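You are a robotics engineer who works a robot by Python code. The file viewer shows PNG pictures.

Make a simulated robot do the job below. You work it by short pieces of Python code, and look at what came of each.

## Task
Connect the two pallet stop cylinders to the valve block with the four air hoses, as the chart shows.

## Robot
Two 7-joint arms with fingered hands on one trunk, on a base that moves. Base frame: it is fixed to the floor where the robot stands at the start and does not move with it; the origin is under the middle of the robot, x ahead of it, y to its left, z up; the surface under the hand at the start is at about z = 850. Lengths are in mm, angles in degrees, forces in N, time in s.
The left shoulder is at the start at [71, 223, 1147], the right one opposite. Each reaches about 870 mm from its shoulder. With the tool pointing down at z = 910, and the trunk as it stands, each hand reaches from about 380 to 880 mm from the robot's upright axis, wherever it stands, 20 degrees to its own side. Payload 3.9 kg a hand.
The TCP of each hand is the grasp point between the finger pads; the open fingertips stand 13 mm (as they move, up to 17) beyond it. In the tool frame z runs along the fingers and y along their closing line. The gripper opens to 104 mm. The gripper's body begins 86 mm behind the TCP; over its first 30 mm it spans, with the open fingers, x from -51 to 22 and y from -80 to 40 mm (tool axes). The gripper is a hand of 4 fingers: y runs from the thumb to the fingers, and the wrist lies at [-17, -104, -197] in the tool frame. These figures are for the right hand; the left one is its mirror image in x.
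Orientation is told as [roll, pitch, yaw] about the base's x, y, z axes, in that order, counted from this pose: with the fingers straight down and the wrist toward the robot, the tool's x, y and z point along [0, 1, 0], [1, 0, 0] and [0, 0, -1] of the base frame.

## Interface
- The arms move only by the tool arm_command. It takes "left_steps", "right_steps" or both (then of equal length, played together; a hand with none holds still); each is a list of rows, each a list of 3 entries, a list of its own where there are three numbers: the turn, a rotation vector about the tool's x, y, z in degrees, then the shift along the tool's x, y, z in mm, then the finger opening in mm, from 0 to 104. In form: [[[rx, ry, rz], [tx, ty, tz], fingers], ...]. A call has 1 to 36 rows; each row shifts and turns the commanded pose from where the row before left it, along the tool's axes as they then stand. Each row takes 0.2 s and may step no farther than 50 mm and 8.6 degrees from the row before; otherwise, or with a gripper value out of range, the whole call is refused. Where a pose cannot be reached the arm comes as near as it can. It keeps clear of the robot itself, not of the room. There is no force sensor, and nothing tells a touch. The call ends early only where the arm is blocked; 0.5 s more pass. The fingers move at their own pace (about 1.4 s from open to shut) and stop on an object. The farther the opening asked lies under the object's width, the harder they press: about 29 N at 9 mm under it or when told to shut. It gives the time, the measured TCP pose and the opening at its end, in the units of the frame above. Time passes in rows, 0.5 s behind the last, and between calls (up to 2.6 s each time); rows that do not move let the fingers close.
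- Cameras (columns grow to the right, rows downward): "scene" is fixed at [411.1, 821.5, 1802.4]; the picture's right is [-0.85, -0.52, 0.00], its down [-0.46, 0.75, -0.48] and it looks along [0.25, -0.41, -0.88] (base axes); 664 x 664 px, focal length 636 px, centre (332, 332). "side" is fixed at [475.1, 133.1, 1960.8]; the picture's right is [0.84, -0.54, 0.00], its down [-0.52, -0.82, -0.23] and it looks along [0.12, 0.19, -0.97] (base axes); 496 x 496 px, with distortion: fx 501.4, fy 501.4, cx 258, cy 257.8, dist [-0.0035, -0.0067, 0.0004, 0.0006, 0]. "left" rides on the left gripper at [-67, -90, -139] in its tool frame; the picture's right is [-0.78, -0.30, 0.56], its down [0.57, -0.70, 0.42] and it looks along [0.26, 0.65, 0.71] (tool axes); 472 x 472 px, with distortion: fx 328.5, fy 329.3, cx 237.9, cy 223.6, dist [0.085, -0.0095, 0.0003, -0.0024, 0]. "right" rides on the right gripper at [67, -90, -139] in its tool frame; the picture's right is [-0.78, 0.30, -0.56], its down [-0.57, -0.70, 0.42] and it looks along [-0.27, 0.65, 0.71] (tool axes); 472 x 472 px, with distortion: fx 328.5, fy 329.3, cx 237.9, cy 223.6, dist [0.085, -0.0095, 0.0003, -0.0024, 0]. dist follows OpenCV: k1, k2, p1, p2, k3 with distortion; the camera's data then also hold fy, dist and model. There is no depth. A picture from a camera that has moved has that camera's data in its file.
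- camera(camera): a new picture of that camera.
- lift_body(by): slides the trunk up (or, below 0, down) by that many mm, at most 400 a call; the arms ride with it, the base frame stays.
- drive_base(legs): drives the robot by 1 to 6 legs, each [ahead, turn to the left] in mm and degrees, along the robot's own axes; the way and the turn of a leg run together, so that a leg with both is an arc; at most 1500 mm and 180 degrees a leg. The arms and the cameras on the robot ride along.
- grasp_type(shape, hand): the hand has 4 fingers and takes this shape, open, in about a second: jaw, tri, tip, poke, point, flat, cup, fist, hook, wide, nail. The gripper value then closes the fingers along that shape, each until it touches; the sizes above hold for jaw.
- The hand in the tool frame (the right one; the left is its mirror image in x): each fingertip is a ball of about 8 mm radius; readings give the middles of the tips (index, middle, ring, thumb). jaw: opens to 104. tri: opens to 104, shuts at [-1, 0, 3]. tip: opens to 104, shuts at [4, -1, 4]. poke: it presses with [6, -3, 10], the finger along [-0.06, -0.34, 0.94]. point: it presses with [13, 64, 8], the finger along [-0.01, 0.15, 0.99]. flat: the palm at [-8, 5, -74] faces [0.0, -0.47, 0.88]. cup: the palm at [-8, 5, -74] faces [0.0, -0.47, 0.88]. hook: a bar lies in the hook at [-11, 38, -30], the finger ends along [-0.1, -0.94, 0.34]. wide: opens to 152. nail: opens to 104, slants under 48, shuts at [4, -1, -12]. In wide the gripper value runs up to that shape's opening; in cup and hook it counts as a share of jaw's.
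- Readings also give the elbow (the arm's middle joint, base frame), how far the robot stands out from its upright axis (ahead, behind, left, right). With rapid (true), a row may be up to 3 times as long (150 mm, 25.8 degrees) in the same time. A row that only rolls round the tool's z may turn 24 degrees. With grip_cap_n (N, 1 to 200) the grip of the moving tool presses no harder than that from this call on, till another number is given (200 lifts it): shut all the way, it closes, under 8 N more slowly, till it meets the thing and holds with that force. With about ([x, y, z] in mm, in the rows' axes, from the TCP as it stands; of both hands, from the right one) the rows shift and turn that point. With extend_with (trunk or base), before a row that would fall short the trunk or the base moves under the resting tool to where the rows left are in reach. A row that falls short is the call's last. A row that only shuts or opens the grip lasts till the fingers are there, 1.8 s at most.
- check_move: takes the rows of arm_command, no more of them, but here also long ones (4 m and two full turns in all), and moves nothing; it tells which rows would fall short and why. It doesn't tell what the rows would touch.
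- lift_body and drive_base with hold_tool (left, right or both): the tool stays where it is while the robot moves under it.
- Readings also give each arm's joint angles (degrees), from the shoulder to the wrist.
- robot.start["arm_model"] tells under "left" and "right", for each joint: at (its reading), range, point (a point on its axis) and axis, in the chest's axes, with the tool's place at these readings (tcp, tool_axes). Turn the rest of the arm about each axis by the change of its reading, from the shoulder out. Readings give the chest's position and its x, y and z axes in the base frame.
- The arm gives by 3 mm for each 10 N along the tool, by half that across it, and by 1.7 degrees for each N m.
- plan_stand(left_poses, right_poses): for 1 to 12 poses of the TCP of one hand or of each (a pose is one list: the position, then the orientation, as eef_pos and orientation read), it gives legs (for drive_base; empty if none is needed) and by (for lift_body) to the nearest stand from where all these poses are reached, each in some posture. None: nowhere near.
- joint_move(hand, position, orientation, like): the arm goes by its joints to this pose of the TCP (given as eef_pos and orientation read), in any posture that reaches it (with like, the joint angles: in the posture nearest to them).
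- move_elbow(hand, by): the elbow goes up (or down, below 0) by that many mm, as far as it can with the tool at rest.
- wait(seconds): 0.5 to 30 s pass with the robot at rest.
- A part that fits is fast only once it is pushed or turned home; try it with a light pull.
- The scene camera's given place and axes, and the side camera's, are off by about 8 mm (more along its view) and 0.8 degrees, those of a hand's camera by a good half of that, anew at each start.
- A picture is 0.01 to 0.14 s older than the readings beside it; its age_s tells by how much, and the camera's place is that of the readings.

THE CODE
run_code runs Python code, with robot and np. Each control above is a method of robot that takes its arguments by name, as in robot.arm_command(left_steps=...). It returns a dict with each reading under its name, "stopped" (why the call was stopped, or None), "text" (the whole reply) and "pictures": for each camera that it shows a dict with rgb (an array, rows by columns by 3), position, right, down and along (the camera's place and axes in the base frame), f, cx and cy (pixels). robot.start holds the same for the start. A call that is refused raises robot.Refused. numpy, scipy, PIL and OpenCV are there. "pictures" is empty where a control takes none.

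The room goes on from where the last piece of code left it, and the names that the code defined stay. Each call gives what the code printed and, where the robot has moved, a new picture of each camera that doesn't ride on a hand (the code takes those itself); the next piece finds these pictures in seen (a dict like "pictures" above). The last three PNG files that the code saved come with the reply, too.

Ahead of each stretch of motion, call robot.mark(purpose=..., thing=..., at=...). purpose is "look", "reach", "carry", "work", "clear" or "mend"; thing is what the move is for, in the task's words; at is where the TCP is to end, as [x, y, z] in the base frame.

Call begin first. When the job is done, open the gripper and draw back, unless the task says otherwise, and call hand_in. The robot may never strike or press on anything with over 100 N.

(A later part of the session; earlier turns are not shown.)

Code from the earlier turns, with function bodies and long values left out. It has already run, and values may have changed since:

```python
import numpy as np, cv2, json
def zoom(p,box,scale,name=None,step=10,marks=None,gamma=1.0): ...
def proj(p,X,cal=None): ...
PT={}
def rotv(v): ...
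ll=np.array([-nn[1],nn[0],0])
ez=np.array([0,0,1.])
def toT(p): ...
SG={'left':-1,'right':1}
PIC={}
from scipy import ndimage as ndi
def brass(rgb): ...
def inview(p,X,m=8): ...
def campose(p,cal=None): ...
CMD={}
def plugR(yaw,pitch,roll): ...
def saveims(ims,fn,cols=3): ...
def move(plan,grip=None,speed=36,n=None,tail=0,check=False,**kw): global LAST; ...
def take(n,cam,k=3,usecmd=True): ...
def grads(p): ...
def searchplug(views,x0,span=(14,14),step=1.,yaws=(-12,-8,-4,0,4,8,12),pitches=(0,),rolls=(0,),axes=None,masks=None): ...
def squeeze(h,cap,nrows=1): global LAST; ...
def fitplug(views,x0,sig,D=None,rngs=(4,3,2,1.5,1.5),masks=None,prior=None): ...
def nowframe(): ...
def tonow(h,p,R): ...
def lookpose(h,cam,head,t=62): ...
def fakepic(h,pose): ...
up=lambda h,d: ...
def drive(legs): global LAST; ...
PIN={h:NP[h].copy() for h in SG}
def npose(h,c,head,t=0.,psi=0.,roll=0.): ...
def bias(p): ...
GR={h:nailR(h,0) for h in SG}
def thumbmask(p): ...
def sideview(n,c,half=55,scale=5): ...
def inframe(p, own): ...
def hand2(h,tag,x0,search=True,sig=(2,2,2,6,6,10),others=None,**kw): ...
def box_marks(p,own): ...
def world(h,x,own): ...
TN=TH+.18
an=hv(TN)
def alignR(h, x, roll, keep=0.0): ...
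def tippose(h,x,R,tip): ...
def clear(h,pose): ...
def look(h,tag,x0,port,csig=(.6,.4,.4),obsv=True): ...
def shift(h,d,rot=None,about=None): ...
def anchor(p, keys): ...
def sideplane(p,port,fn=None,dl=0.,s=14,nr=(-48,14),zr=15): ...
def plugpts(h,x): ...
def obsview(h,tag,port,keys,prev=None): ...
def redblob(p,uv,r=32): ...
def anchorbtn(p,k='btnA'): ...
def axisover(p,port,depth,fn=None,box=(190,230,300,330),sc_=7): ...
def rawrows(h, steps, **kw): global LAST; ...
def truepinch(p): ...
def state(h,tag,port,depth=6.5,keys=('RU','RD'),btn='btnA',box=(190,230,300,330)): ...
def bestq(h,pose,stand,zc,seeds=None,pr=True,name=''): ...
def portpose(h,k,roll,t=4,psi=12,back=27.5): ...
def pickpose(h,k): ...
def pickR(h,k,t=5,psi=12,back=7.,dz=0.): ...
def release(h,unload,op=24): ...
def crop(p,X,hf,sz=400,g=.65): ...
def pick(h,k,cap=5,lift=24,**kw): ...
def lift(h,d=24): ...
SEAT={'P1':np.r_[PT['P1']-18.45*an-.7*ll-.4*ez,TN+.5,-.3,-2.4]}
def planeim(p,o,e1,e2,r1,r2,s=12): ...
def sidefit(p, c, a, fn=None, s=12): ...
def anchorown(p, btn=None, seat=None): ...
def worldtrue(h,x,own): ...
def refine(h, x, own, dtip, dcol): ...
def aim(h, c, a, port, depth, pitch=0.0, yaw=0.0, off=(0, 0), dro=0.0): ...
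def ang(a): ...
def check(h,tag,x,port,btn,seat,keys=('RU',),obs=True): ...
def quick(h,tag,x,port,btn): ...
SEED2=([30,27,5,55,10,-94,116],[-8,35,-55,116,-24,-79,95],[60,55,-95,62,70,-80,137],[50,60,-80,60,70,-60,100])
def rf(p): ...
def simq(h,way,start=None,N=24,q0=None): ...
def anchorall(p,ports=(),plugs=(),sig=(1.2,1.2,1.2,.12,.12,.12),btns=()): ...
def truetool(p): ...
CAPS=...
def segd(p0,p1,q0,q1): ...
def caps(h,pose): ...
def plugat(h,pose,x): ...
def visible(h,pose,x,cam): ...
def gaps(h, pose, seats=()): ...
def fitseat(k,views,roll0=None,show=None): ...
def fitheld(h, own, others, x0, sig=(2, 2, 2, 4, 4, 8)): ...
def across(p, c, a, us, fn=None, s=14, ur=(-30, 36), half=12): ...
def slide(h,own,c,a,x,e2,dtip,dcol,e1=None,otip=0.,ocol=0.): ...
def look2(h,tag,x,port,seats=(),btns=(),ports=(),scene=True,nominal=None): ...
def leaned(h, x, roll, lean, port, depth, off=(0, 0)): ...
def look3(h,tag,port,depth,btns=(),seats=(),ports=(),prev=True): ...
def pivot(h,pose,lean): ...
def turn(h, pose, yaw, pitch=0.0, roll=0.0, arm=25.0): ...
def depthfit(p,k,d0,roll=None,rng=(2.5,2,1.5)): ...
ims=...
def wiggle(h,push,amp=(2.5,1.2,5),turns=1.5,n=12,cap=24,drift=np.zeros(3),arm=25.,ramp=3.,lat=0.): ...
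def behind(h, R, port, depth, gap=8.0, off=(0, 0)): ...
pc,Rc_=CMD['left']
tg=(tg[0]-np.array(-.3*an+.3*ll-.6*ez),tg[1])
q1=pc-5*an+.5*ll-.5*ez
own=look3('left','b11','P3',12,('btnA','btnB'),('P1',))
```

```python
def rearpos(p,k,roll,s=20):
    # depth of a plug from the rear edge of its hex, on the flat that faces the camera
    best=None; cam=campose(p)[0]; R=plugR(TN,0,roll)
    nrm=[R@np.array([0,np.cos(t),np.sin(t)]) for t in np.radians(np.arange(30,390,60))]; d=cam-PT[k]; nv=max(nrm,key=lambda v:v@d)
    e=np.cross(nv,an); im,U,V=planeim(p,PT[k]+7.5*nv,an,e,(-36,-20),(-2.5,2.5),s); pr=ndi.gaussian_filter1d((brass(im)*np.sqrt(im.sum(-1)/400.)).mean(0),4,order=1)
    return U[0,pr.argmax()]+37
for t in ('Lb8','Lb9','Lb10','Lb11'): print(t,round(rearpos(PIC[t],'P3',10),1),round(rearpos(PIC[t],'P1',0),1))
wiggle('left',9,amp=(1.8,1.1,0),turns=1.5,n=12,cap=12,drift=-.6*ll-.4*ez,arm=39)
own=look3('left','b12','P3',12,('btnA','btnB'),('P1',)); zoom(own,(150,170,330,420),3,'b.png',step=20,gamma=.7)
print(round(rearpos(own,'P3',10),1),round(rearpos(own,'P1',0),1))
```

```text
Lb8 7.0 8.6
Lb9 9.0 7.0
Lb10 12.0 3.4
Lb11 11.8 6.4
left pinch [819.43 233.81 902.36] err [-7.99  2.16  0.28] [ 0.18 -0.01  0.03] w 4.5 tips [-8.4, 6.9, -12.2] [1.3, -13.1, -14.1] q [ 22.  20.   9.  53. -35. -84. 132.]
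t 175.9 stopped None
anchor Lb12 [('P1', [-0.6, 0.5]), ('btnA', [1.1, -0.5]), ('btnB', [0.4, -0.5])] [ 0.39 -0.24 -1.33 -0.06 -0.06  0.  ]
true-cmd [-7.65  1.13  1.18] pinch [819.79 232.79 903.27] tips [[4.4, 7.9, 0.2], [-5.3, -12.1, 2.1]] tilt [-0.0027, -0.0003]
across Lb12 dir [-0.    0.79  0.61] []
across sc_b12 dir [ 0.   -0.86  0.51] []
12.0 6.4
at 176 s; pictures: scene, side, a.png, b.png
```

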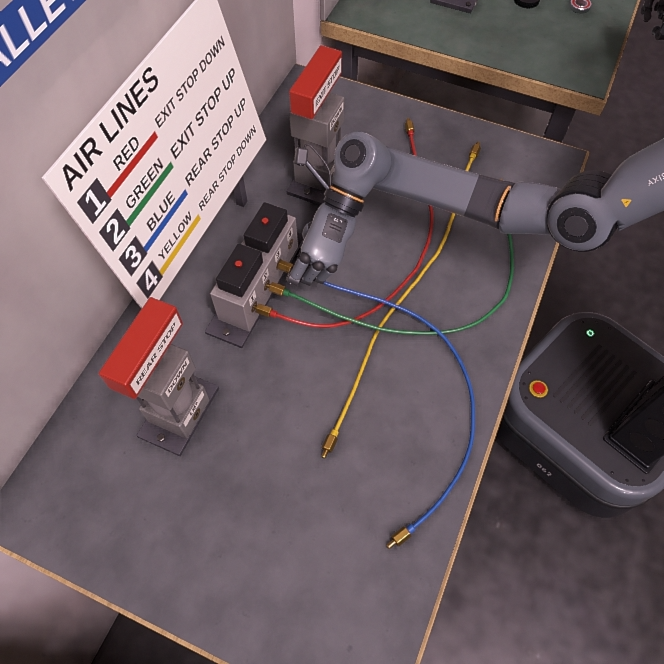

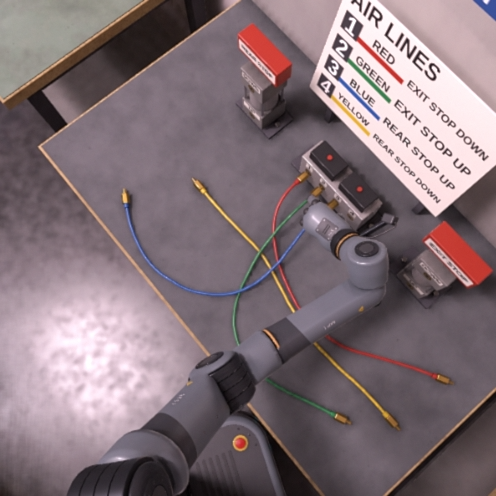

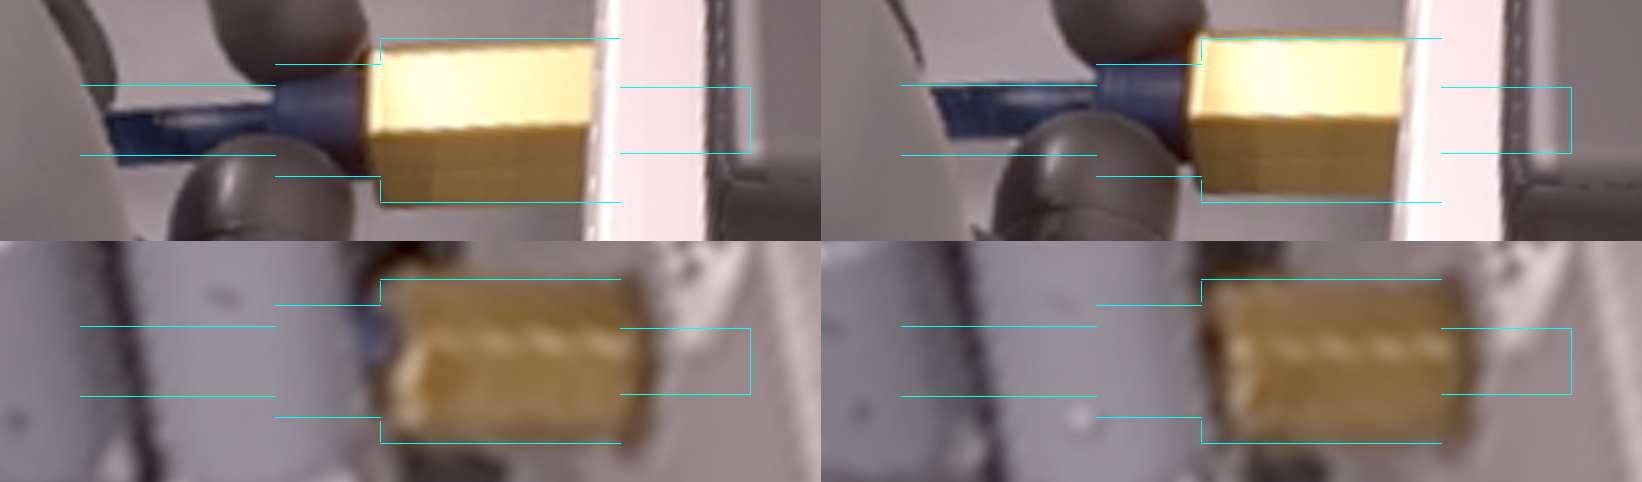

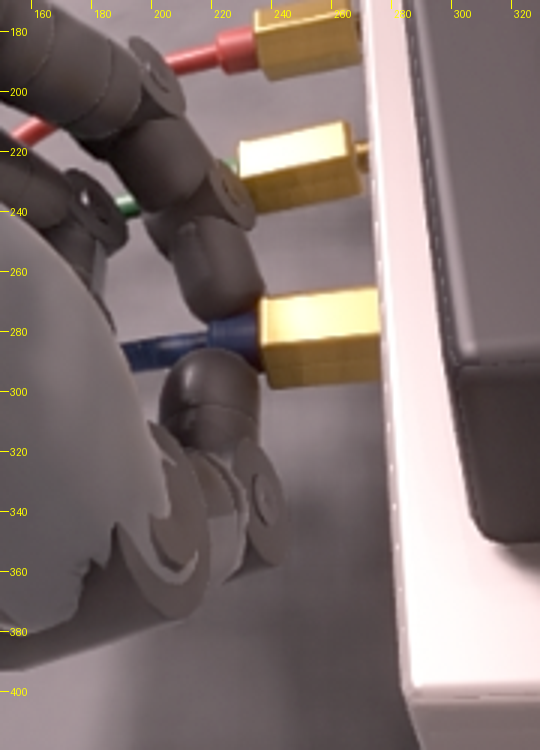

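```python
robot.mark(purpose='work',thing='light pull on the blue hose in valve port 3',at=list(CMD['left'][0]-11.5*an))
move({'left':[shift('left',-11.5*an+1.0*ll)]},n=3)
own=look3('left','b13','P3',12,('btnA','btnB'),('P1',)); print(round(rearpos(own,'P3',10),1),round(rearpos(own,'P1',0),1))
CAPS0=list(CAPS); CAPS0[4]=((-32,-26,24),(-35,-19,66),10)
def setcaps(w):
    global CAPS
    d=(w-10)/2; CAPS=[]
    def mv(P):
        P=np.array(P,float)
        if P[2]<8: return P+[0,np.sign(P[1])*d*(1 if abs(P[1])<20 else .85),max(0,d)*.3*(abs(P[1])>20)]
        if P[2]<40 and P[0]>0: return P+[0,np.sign(P[1])*d*.5,0]
        return P
    CAPS=[(mv(a),mv(b),r) for a,b,r in CAPS0]
DEPTH={'P1':6.5,'P2':5.,'P3':12.}
def gaps2(h,pose,seats,w,depth=None):
    setcaps(w); C=caps(h,pose); out=gaps(h,pose)
    for k in seats:
        d=(depth or {}).get(k,DEPTH[k]); f0=PT[k]+(d-13)*an; r0=PT[k]+(d-37)*an
        def hexd(A,B):
            X=A+(B-A)*np.linspace(0,1,15)[:,None]; u=(X-r0)@an; rr=np.linalg.norm(X-r0-u[:,None]*an,axis=1); return np.hypot(np.maximum(0,np.maximum(-u,u-24)),np.maximum(0,rr-8.3)).min()
        g=min(min((hexd(A,B)-r,i),(segd(r0,r0-60*an-4*ez,A,B)-r-3.6,i)) for i,(A,B,r) in enumerate(C)); out[k]=(round(float(g[0]),1),g[1])
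    setcaps(10); return out
def shoulderR(h,roll,lean,yaw=18): return rotv([0,0,TN])@rotv([SG[h]*roll,0,0])@rotv([0,-lean,0])@rotv([0,0,-SG[h]*yaw])@GR[h]
for roll,lean in ((-8,22),(-4,22),(0,22),(-4,32),(0,32),(4,32),(0,40)):
    R=shoulderR('left',roll,lean)
    print('P2',roll,lean,gaps2('left',behind('left',R,'P2',5,10),('P1','P3'),16,{'P1':12}),gaps2('left',behind('left',R,'P2',12,6),('P1','P3'),4.5,{'P1':12}))
for roll,lean in ((10,25),(18,25)):
    R=shoulderR('left',roll,lean); print('P1',roll,lean,gaps2('left',behind('left',R,'P1',6.5,10),('P2',),19),gaps2('left',behind('left',R,'P1',12,6),('P2',),4.5)); bestq('left',behind('left',R,'P1',12,6),(118,-129,-21.4),1327,seeds=SEED2)
```

```text
left pinch [818.96 232.81 902.88] err [3.07 0.15 0.78] [-0.04 -0.01 -0.45] w 2.9 tips [-7.3, 5.8, -11.5] [-0.8, -12.9, -13.3] q [ 20.  19.   9.  56. -36. -85. 131.]
t 177.0 stopped None
anchor Lb13 [('P1', [-0.5, 0.4]), ('btnA', [0.7, -0.3]), ('btnB', [0.4, -0.6])] [ 0.15 -0.16 -1.12 -0.06 -0.06 -0.01]
true-cmd [ 2.37 -0.99  1.87] pinch [818.26 231.68 903.97] tips [[3.3, 6.8, -0.5], [-3.2, -11.9, 1.3]] tilt [0.0006, 0.0]
across Lb13 dir [-0.    0.79  0.61] []
across sc_b13 dir [ 0.   -0.86  0.51] []
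11.9 6.4
P2 -8 22 {'chart': 107.9, 'P1': (6.1, 1), 'P3': (-0.5, 6)} {'chart': 96.9, 'P1': (4.6, 1), 'P3': (-1.5, 6)}
P2 -4 22 {'chart': 109.0, 'P1': (4.1, 1), 'P3': (1.3, 6)} {'chart': 98.0, 'P1': (3.1, 1), 'P3': (-0.3, 6)}
P2 0 22 {'chart': 109.9, 'P1': (2.1, 1), 'P3': (3.2, 6)} {'chart': 98.9, 'P1': (1.6, 1), 'P3': (1.2, 6)}
P2 -4 32 {'chart': 136.1, 'P1': (4.1, 1), 'P3': (2.1, 6)} {'chart': 125.1, 'P1': (3.7, 1), 'P3': (0.2, 6)}
P2 0 32 {'chart': 137.3, 'P1': (1.9, 1), 'P3': (4.3, 6)} {'chart': 126.3, 'P1': (2.4, 1), 'P3': (1.8, 6)}
P2 4 32 {'chart': 138.3, 'P1': (-0.3, 1), 'P3': (6.7, 6)} {'chart': 127.3, 'P1': (1.4, 1), 'P3': (3.6, 6)}
P2 0 40 {'chart': 158.3, 'P1': (1.6, 1), 'P3': (4.9, 6)} {'chart': 147.3, 'P1': (3.0, 1), 'P3': (2.4, 6)}
P1 10 25 {'chart': 118.7, 'P2': (4.5, 6)} {'chart': 109.2, 'P2': (5.9, 6)}
 [ 10.  46.  -1.  65.  19. -75. 129.] 40 elbow [ 409.  216. 1134.]
P1 18 25 {'chart': 119.3, 'P2': (9.7, 6)} {'chart': 109.8, 'P2': (10.1, 6)}
 [  9.  49.  -1.  65.  31. -74. 127.] 41 elbow [ 410.  229. 1147.]
at 177 s; pictures: scene, side, a.png
```

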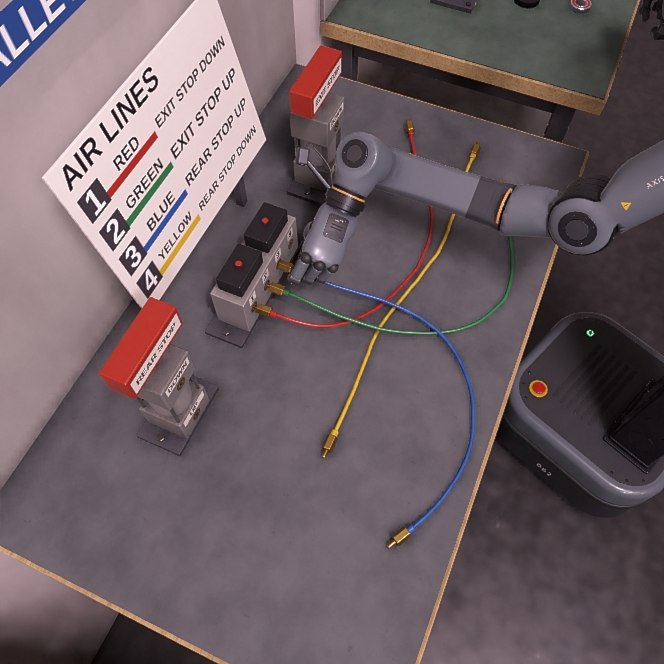

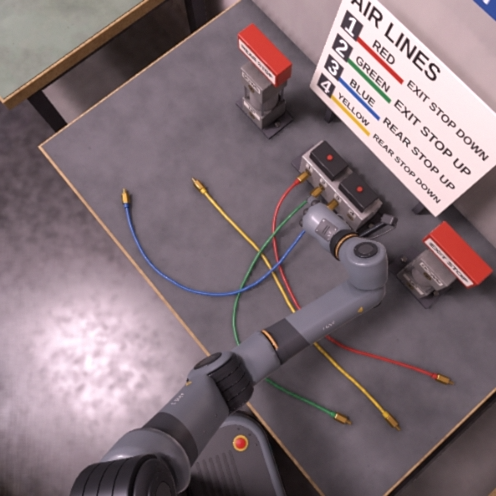

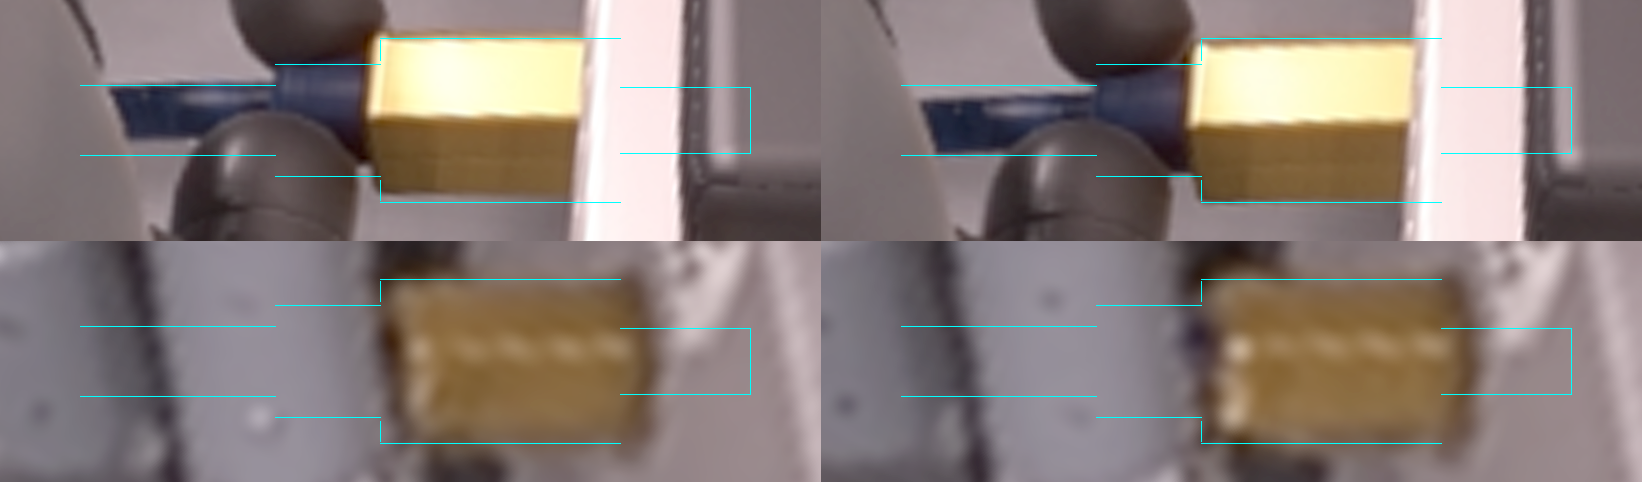

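```python
SEAT['P3']=np.r_[PT['P3']-13*an,TN,.3,10]
pc,Rc_=CMD['left']; pc=pc+2.6*an
RR=shoulderR('left',13,25); tg=behind('left',RR,'P1',6.5,9.5)
robot.mark(purpose='clear',thing='blue hose plug in valve port 3',at=list(pc-Rc_[:,2]*28))
rawrows('left',[((pc,Rc_),0),((pc,Rc_),19)])
robot.mark(purpose='mend',thing='red hose plug, not yet home in valve port 1',at=list(tg[0]))
mid=behind('left',shoulderR('left',0,24),'P2',6.5,16,(0,40))
move({'left':[(pc-Rc_[:,2]*24-2*an,Rc_),mid,(tg[0]-RR[:,2]*24,RR)]},grip={'left':19},n=9)
own=take('Lr0','left',5,usecmd=False); zoom(own,(0,0,472,472),1.6,'b.png',step=50,gamma=.7,marks=[proj(own,X) for X in [PT[k] for k in ('btnA','btnB','VFL')]+[SEAT[k][:3] for k in ('P1','P2','P3')] if inview(own,X)])
```

```text
left pinch [817.93 234.03 902.67] err [-0.57  1.39  0.58] [ 0.1  -0.06 -0.07] w 20.1 tips [-8.7, 17.0, -12.1] [0.5, -19.0, -13.2] q [ 20.  19.   9.  56. -36. -85. 131.]
t 178.2 stopped None
left pinch [801.13 328.28 921.93] err [ 0.3  -1.61 -0.06] [ 0.15 -0.2  -0.37] w 20.2 tips [-8.7, 17.0, -12.1] [0.5, -19.0, -13.2] q [ 16.  26.  31.  68.  -6. -81. 107.]
t 180.4 stopped None
at 180 s; pictures: scene, side, b.png
```

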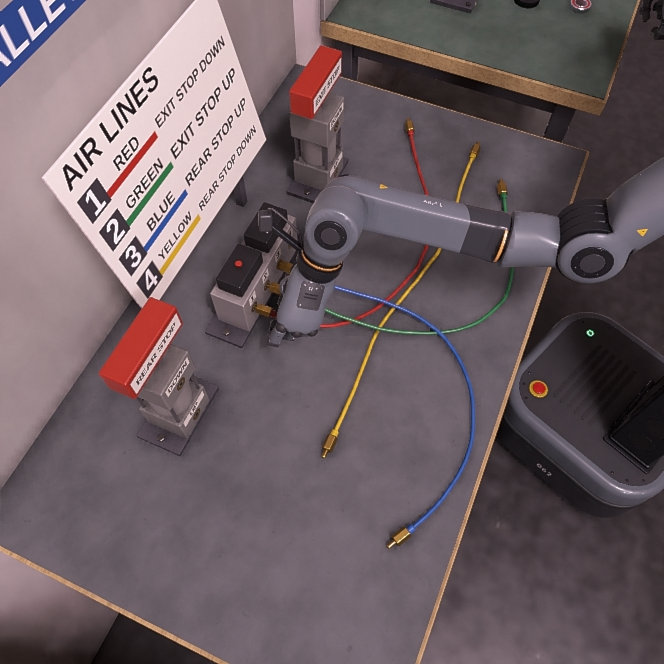

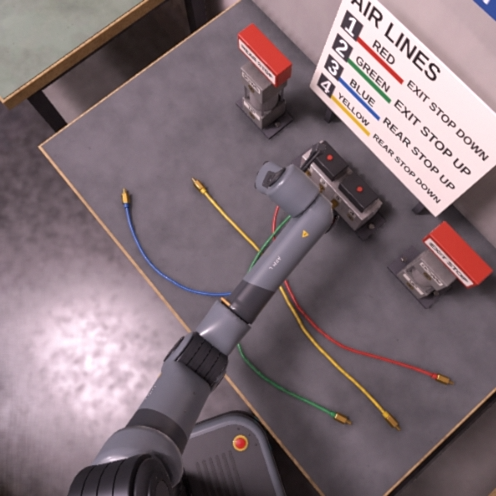

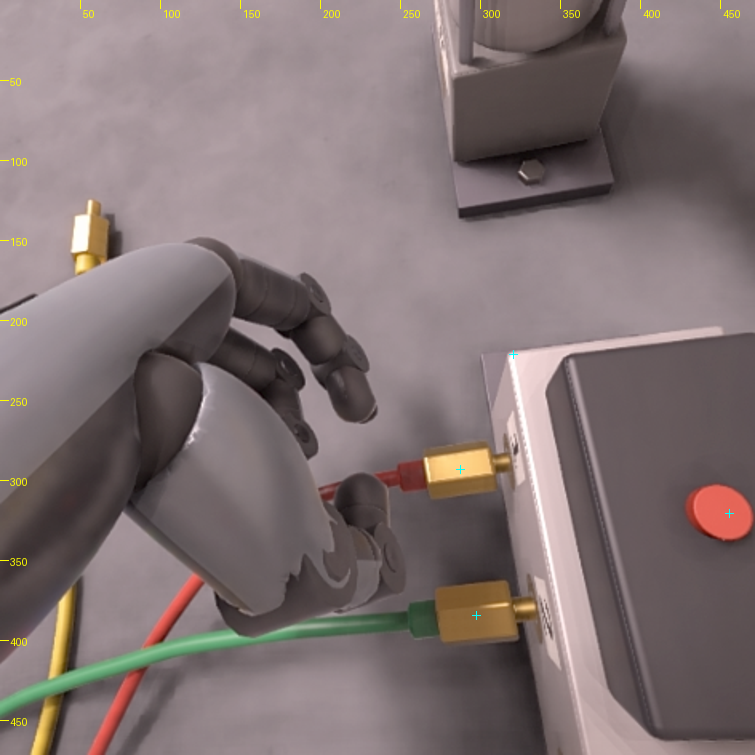

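```python
def wiggle2(h,p0,p1,amp=(1.8,1.1,0),turns=2.,n=14,cap=12,side=1.4,arm=39.,lat=0.,dz=-.3):
    base=CMD[h]; st=[]
    for i in range(1,n+1):
        s=i/n; e=min(1,5*s,5*(1-s)+1e-9); ph=2*np.pi*turns*s
        p,R=turn(h,base,amp[0]*e*np.cos(ph),0,amp[2]*e*np.sin(2*ph),arm)
        st.append(((p+(p0*min(1,5*s)+(p1-p0)*min(1,s*1.15))*an+(SG[h]*side*ll+dz*ez)*min(1,4*s)+amp[1]*e*np.sin(ph)*ez-lat*e*np.cos(ph)*ll,R),0))
    rawrows(h,st,grip_cap_n=cap)
BB=np.zeros(3)
anchorall(own,(),('P1','P2'),btns=('btnA',),sig=(1,1,1,.15,.15,.15)); tt=truetool(own); print('true-cmd',toT(tt[0]-CMD['left'][0]),round(rearpos(own,'P1',0),1),round(rearpos(own,'P2',13),1))
CMD['left']=tt
tg=behind('left',RR,'P1',6.5,8,(-.6,-.4))
move({'left':[(tg[0]-RR[:,2]*10-1.5*an,RR),tg]},n=4)
squeeze('left',12)
own=look3('left','r1','P1',6.5,('btnA',),('P2',),prev=False); zoom(own,(150,170,350,420),3,'b.png',step=20,gamma=.7)
```

```text
anchor Lr0 [('P1', [-0.1, -0.3]), ('P2', [-0.5, 0.5]), ('btnA', [1.3, -0.7])] [ 0.17 -0.39 -1.88 -0.04 -0.02  0.03]
true-cmd [ 0.23 -0.77  1.42] 7.8 4.6
left pinch [813.6  323.57 898.64] err [ 1.02 -0.87 -1.77] [-0.    0.35  0.03] w 20.2 tips [-8.7, 17.0, -12.1] [0.5, -19.0, -13.2] q [ 18.  26.  30.  61.  -7. -77. 109.]
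t 181.7 stopped None
left pinch [813.48 325.02 897.83] err [ 0.92  0.56 -2.57] [-0.09  0.31  0.13] w 4.3 tips [-8.2, 5.7, -12.5] [0.2, -14.5, -13.6] q [ 18.  26.  30.  61.  -7. -77. 109.]
t 183.2 stopped None
anchor Lr1 [('P2', [-0.4, 0.4]), ('btnA', [0.6, -0.9])] [-0.8   0.29 -2.01 -0.11 -0.06  0.02]
true-cmd [-0.38 -0.04  0.18] pinch [812.2  324.43 900.58] tips [[4.2, 6.7, 0.5], [-4.2, -13.5, 1.6]] tilt [0.0, 0.0002]
across Lr1 dir [-0.    0.99  0.16] []
across sc_r1 dir [ 0.   -0.9   0.44] []
at 183 s; pictures: scene, side, a.png, b.png
```

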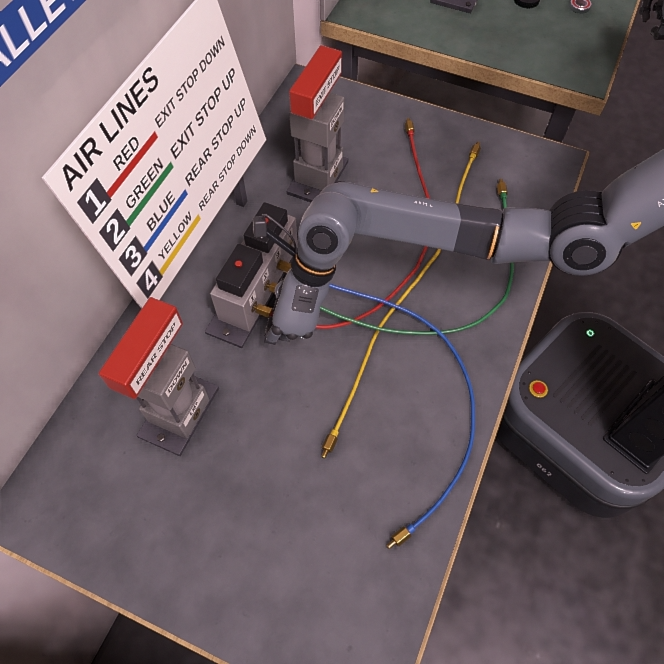

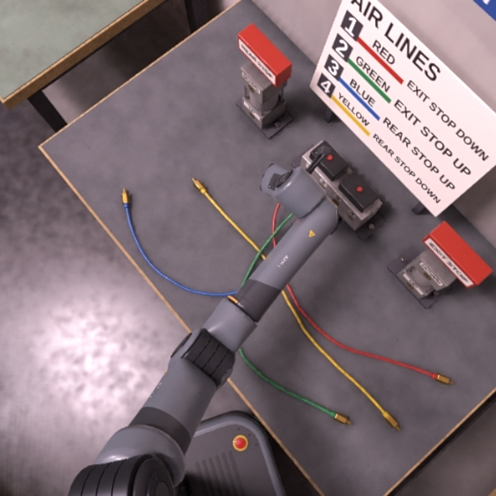

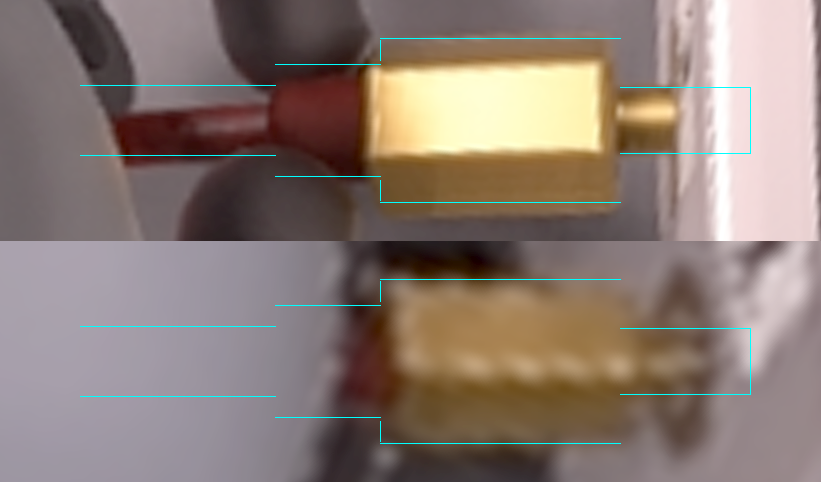

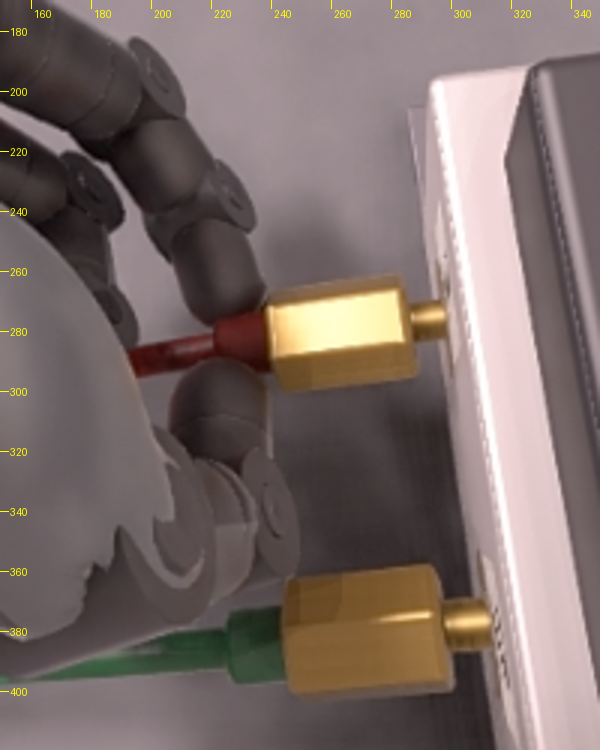

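```python
robot.mark(purpose='work',thing='press the red hose plug home in valve port 1',at=list(CMD['left'][0]+12*an))
def wiggle3(h,p0,p1,amp=(1.8,1.1,0),turns=2.,n=14,cap=12,off=(0,0),arm=39.,yaw=0.,lean=0.):
    # circling press; 'off' (l,z), 'yaw' (about the pinch) and 'lean' blend in during the first rows
    base=CMD[h]; st=[]
    for i in range(1,n+1):
        s=i/n; e=min(1,5*s,5*(1-s)+1e-9); ph=2*np.pi*turns*s; b=min(1,4*s)
        q=turn(h,pivot(h,base,lean*min(1,1.5*s)),yaw*b,arm=0.); p,R=turn(h,q,amp[0]*e*np.cos(ph),0,amp[2]*e*np.sin(2*ph),arm)
        st.append(((p+(p0*min(1,5*s)+(p1-p0)*min(1,s*1.15))*an+(off[0]*ll+off[1]*ez)*b+amp[1]*e*np.sin(ph)*ez,R),0))
    rawrows(h,st,grip_cap_n=cap)
wiggle3('left',5.5,12,amp=(1.9,1.3,0),turns=2.5,n=16,off=(-.6,.8),yaw=5)
own=look3('left','r2','P1',12,('btnA',),('P2',)); zoom(own,(150,170,350,420),3,'b.png',step=20,gamma=.7); print(round(rearpos(own,'P1',0),1),round(rearpos(own,'P2',13),1))
```

```text
left pinch [817.32 327.16 898.82] err [-7.21  3.25 -2.37] [-0.16  0.17  0.36] w 2.9 tips [-8.1, 7.0, -11.0] [3.6, -11.9, -13.7] q [ 21.  27.  30.  56.  -9. -77. 114.]
t 186.6 stopped None
anchor Lr2 [('P2', [-0.5, 0.4]), ('btnA', [0.9, -0.9])] [-0.32  0.26 -2.42 -0.12 -0.07  0.02]
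true-cmd [-7.32  2.24  0.02] pinch [817.24 326.17 901.21] tips [[4.1, 8.0, -1.0], [-7.6, -10.9, 1.7]] tilt [-0.0017, 0.0]
across Lr2 dir [-0.    0.99  0.13] []
across sc_r2 dir [ 0.   -0.9   0.44] []
6.6 5.0
at 187 s; pictures: scene, side, a.png, b.png
```

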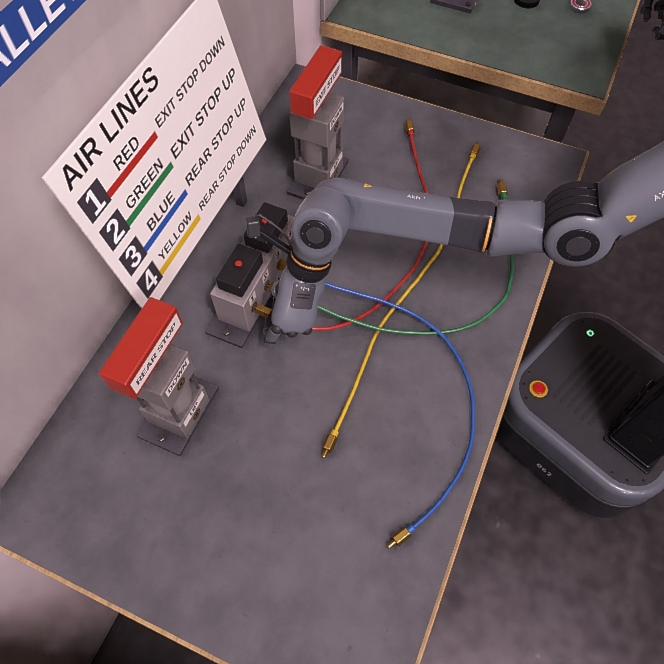

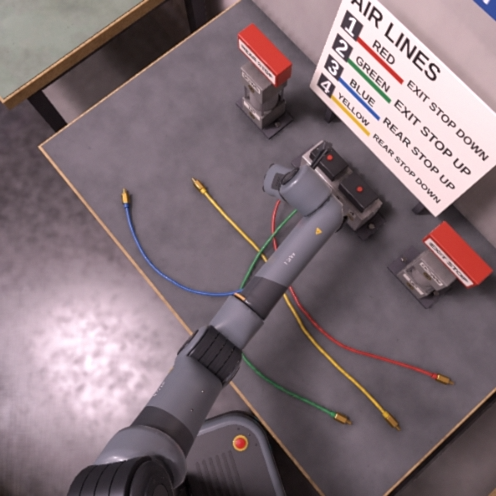

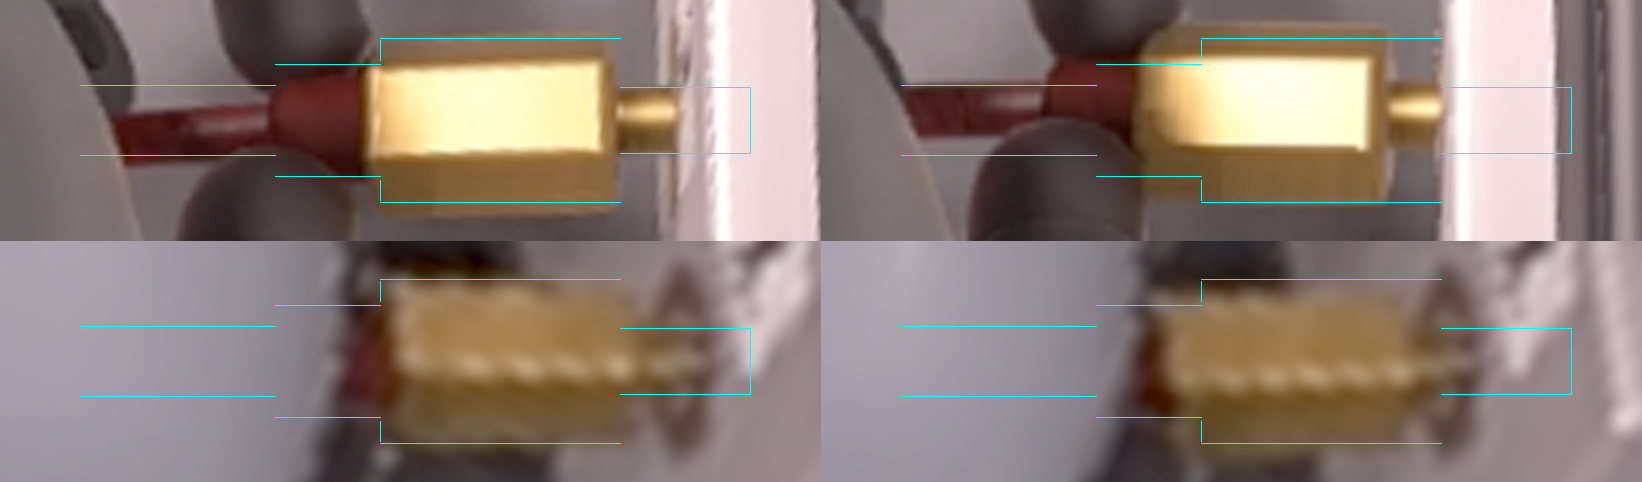

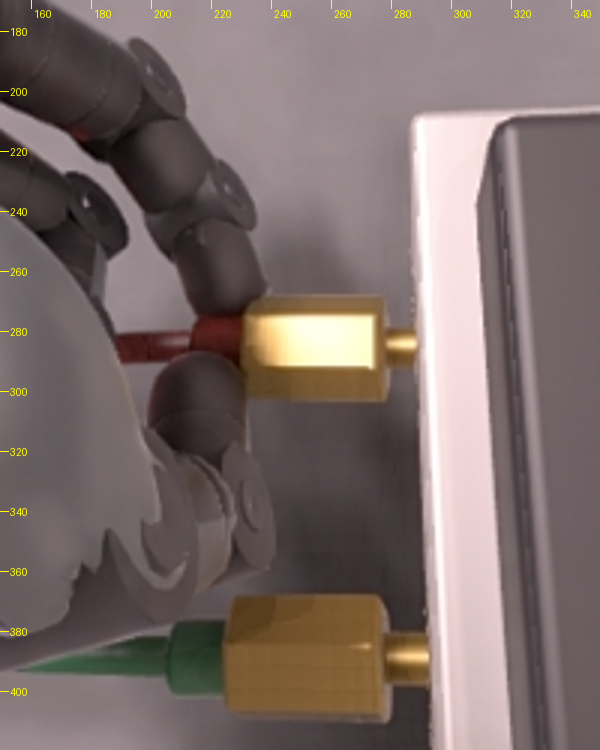

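```python
wiggle3('left',0,2.5,amp=(1.6,1.2,7),turns=2,n=14,off=(-.9,1.8),cap=16)
own=look3('left','r3','P1',12,('btnA',),('P2',)); zoom(own,(150,170,350,420),3,'b.png',step=20,gamma=.7); print(round(rearpos(own,'P1',0),1),round(rearpos(own,'P2',13),1))
```

```text
Traceback (most recent call last):
  File "code133", line 1, in <module>
    wiggle3('left',0,2.5,amp=(1.6,1.2,7),turns=2,n=14,off=(-.9,1.8),cap=16)
    ~~~~~~~^^^^^^^^^^^^^^^^^^^^^^^^^^^^^^^^^^^^^^^^^^^^^^^^^^^^^^^^^^^^^^^^
  File "code132", line 9, in wiggle3
    rawrows(h,st,grip_cap_n=cap)
    ~~~~~~~^^^^^^^^^^^^^^^^^^^^^
  File "code73", line 7, in rawrows
    LAST=robot.arm_command(**{h+'_steps':rr},**kw); CMD[h]=(p,R); GRIP[h]=rr[-1][2]
Refused: row 4 steps farther than a row can; nothing moved
at 187 s; pictures: scene, side
```

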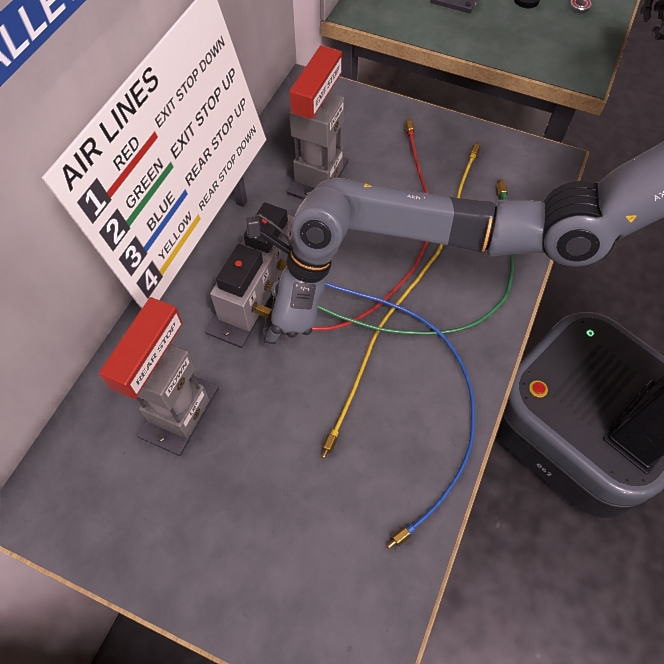

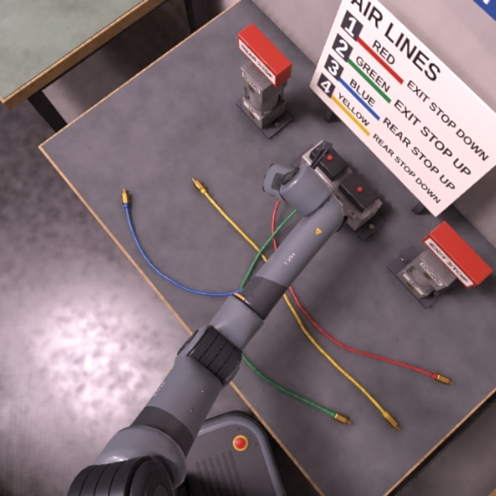

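```python
wiggle3('left',0,2.5,amp=(1.6,1.2,4.8),turns=2,n=14,off=(-.9,1.8),cap=16)
own=look3('left','r3','P1',12,('btnA',),('P2',)); zoom(own,(150,170,350,420),3,'b.png',step=20,gamma=.7); print(round(rearpos(own,'P1',0),1),round(rearpos(own,'P2',13),1))
```

```text
left pinch [820.18 325.59 899.13] err [-6.9   2.55 -3.87] [-0.3   0.41  0.56] w 2.0 tips [-7.2, 7.3, -9.9] [3.6, -10.5, -14.1] q [ 21.  28.  28.  56.  -8. -78. 115.]
t 189.8 stopped None
anchor Lr3 [('P2', [-0.4, 0.8]), ('btnA', [0.7, -2.1])] [-1.09 -0.75 -2.05 -0.19 -0.11 -0.03]
true-cmd [-8.07  2.75 -1.31] pinch [819.02 325.81 901.68] tips [[3.2, 8.3, -2.1], [-7.6, -9.5, 2.1]] tilt [-0.0017, 0.0002]
across Lr3 dir [-0.    0.99  0.13] []
across sc_r3 dir [ 0.   -0.9   0.44] []
7.3 5.1
at 190 s; pictures: scene, side, a.png, b.png
```

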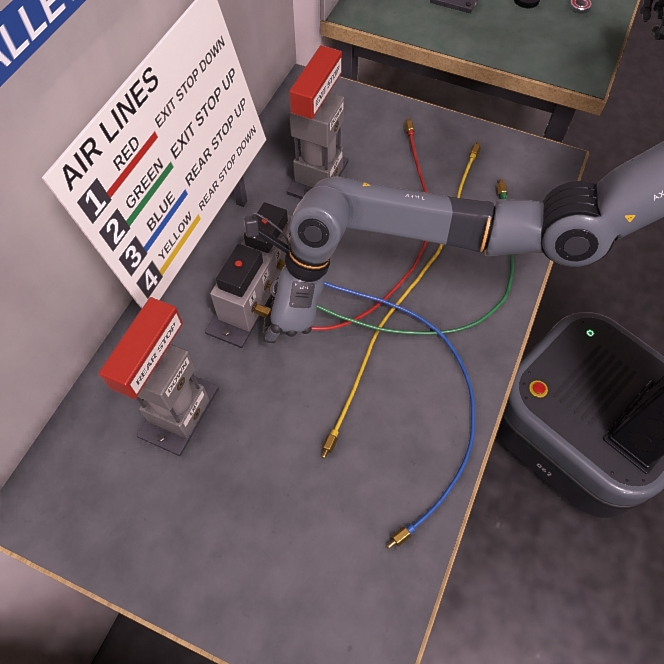

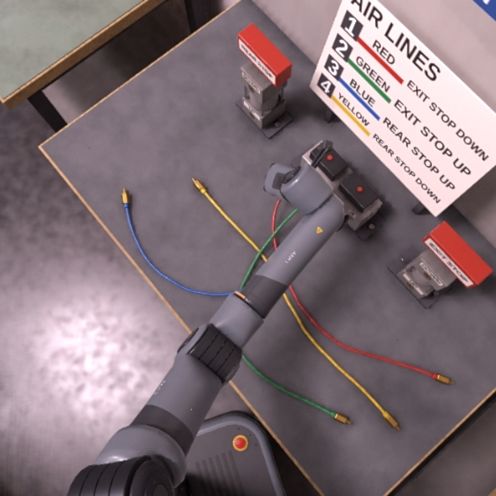

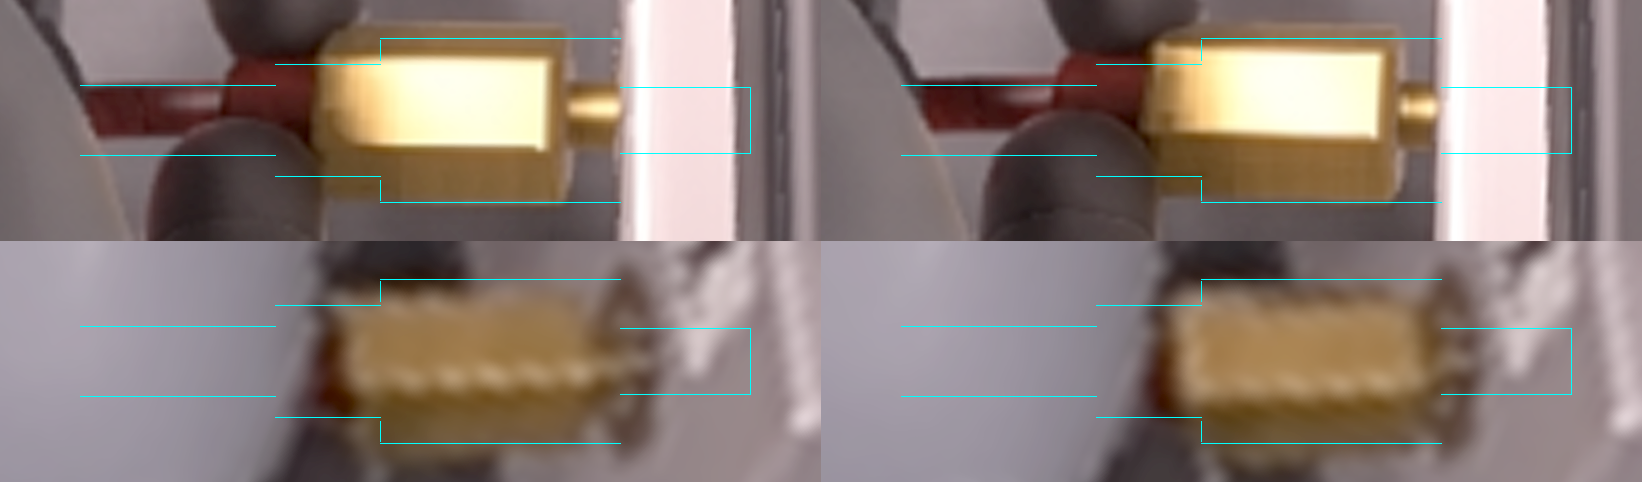

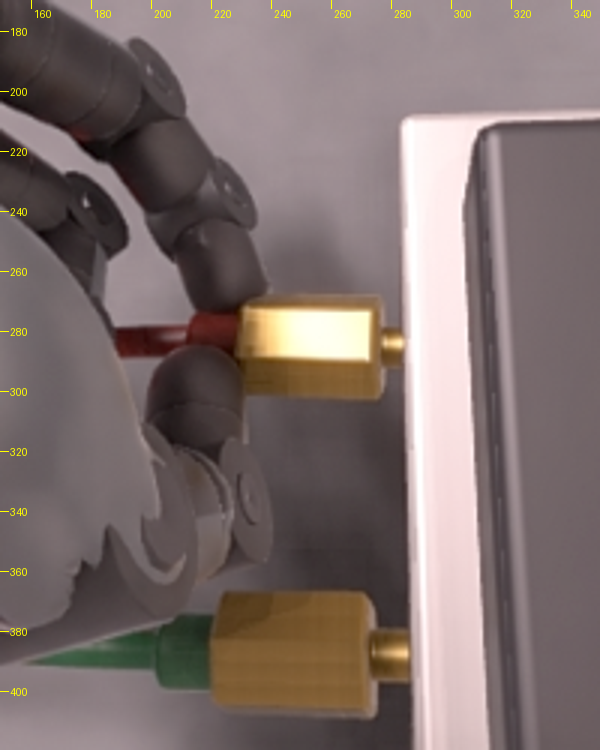

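```python
def rock(h,p0,p1,r=(2.8,2.8),yawamp=3.,roll=0.,turns=2.,n=14,cap=16,off=(0,0),arm=39.):
    base=CMD[h]; st=[]
    for i in range(1,n+1):
        s=i/n; e=min(1,5*s,5*(1-s)+1e-9); ph=2*np.pi*turns*s; b=min(1,4*s)
        p,R=turn(h,base,yawamp*e*np.cos(ph),0,roll*e*np.sin(ph+.8),0.)
        st.append(((p+(p0*min(1,5*s)+(p1-p0)*min(1,s*1.15))*an+(off[0]*ll+off[1]*ez)*b+e*(r[1]*np.sin(ph)*ez-r[0]*np.cos(ph)*ll),R),0))
    rawrows(h,st,grip_cap_n=cap)
rock('left',-2.5,1.5,off=(-.3,-.6),roll=4)
own=look3('left','r4','P1',12,('btnA',),('P2',)); zoom(own,(150,170,350,420),3,'b.png',step=20,gamma=.7); print(round(rearpos(own,'P1',0),1),round(rearpos(own,'P2',13),1))
```

```text
left pinch [820.33 326.37 898.82] err [-8.19  3.63 -3.57] [-0.34  0.28  1.  ] w 2.2 tips [-8.0, 6.7, -11.1] [3.3, -10.5, -15.2] q [ 22.  28.  29.  55.  -8. -77. 116.]
t 192.8 stopped None
anchor Lr4 [('P2', [-0.5, 0.7]), ('btnA', [1.0, -1.8])] [-0.8  -0.74 -2.3  -0.16 -0.11 -0.01]
true-cmd [-7.91  3.29 -1.27] pinch [820.63 326.06 901.11] tips [[4.0, 7.7, -0.9], [-7.3, -9.5, 3.2]] tilt [-0.0022, -0.0004]
across Lr4 dir [-0.    0.99  0.13] []
across sc_r4 dir [ 0.   -0.9   0.44] []
8.6 4.9
at 193 s; pictures: scene, side, a.png, b.png
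```

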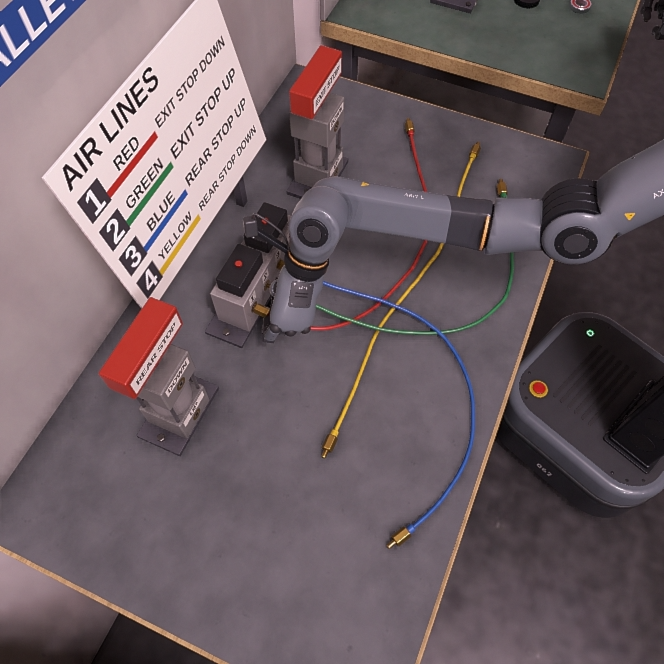

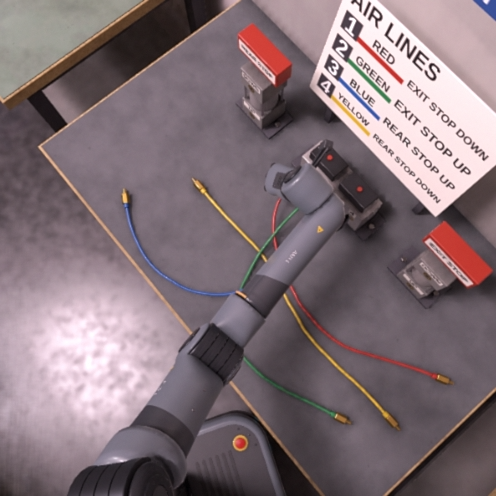

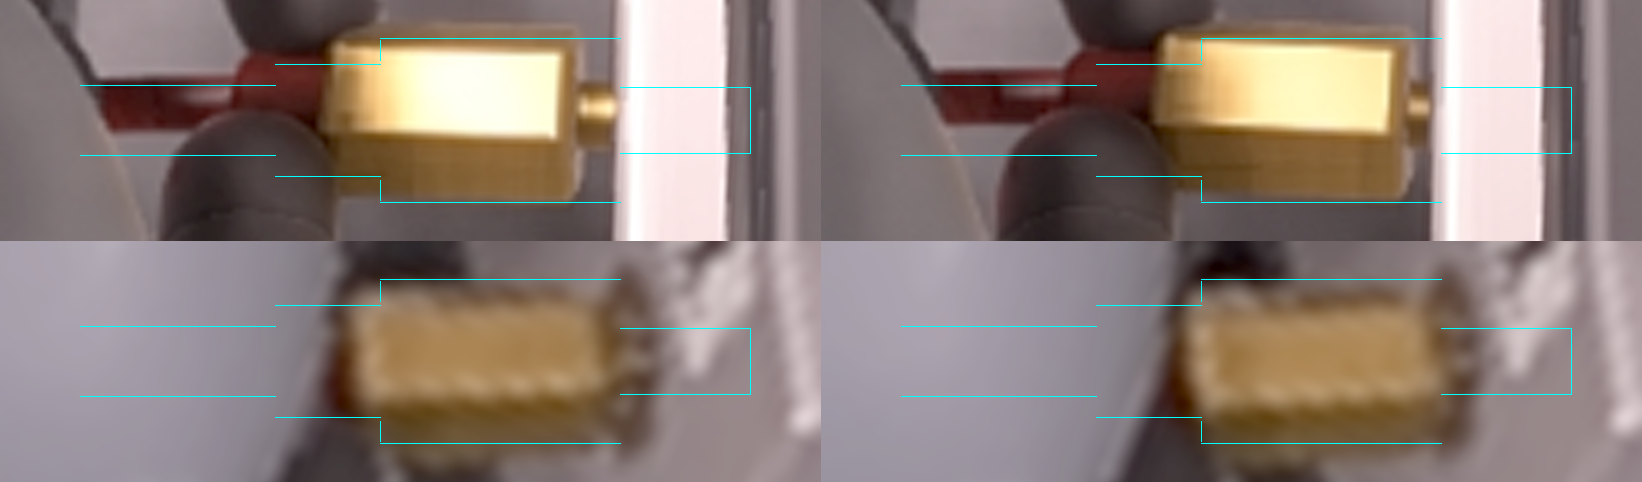

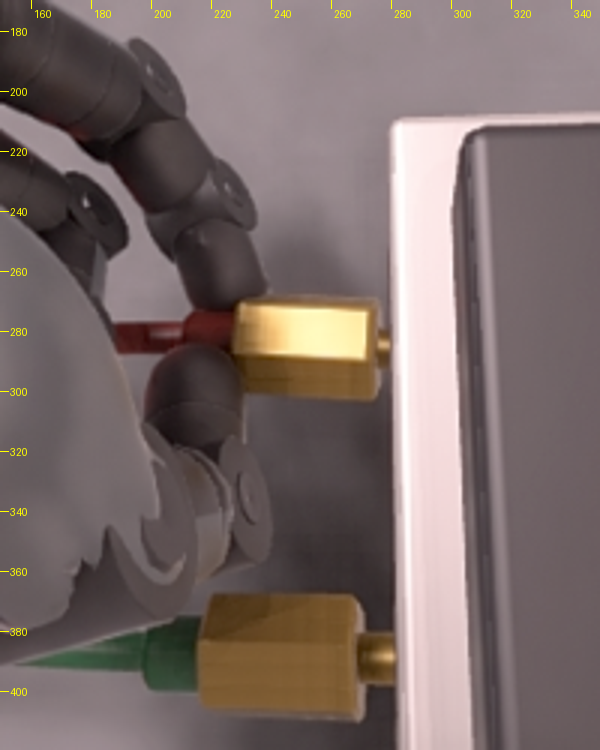

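```python
rock('left',0,2.5,r=(1.8,2.2),yawamp=2,off=(-2.6,.6),roll=4,cap=12)
own=look3('left','r5','P1',12,('btnA',),('P2',)); zoom(own,(150,170,350,420),3,'b.png',step=20,gamma=.7); print(round(rearpos(own,'P1',10),1),round(rearpos(own,'P2',13),1))
```

```text
left pinch [824.16 324.04 899.02] err [-6.87  3.88 -3.97] [-0.34  0.28  0.8 ] w 2.2 tips [-7.1, 7.8, -10.1] [2.4, -10.6, -15.0] q [ 22.  28.  29.  54.  -9. -77. 116.]
t 195.8 stopped None
anchor Lr5 [('P2', [-0.6, 0.8]), ('btnA', [1.0, -2.0])] [-0.93 -0.48 -2.64 -0.19 -0.12 -0.01]
true-cmd [-7.58  3.45 -1.16] pinch [823.47 323.62 901.83] tips [[3.1, 8.8, -1.9], [-6.4, -9.6, 3.0]] tilt [-0.0018, 0.0003]
across Lr5 dir [-0.    0.99  0.14] []
across sc_r5 dir [ 0.   -0.9   0.44] []
11.6 4.9
at 196 s; pictures: scene, side, a.png, b.png
```

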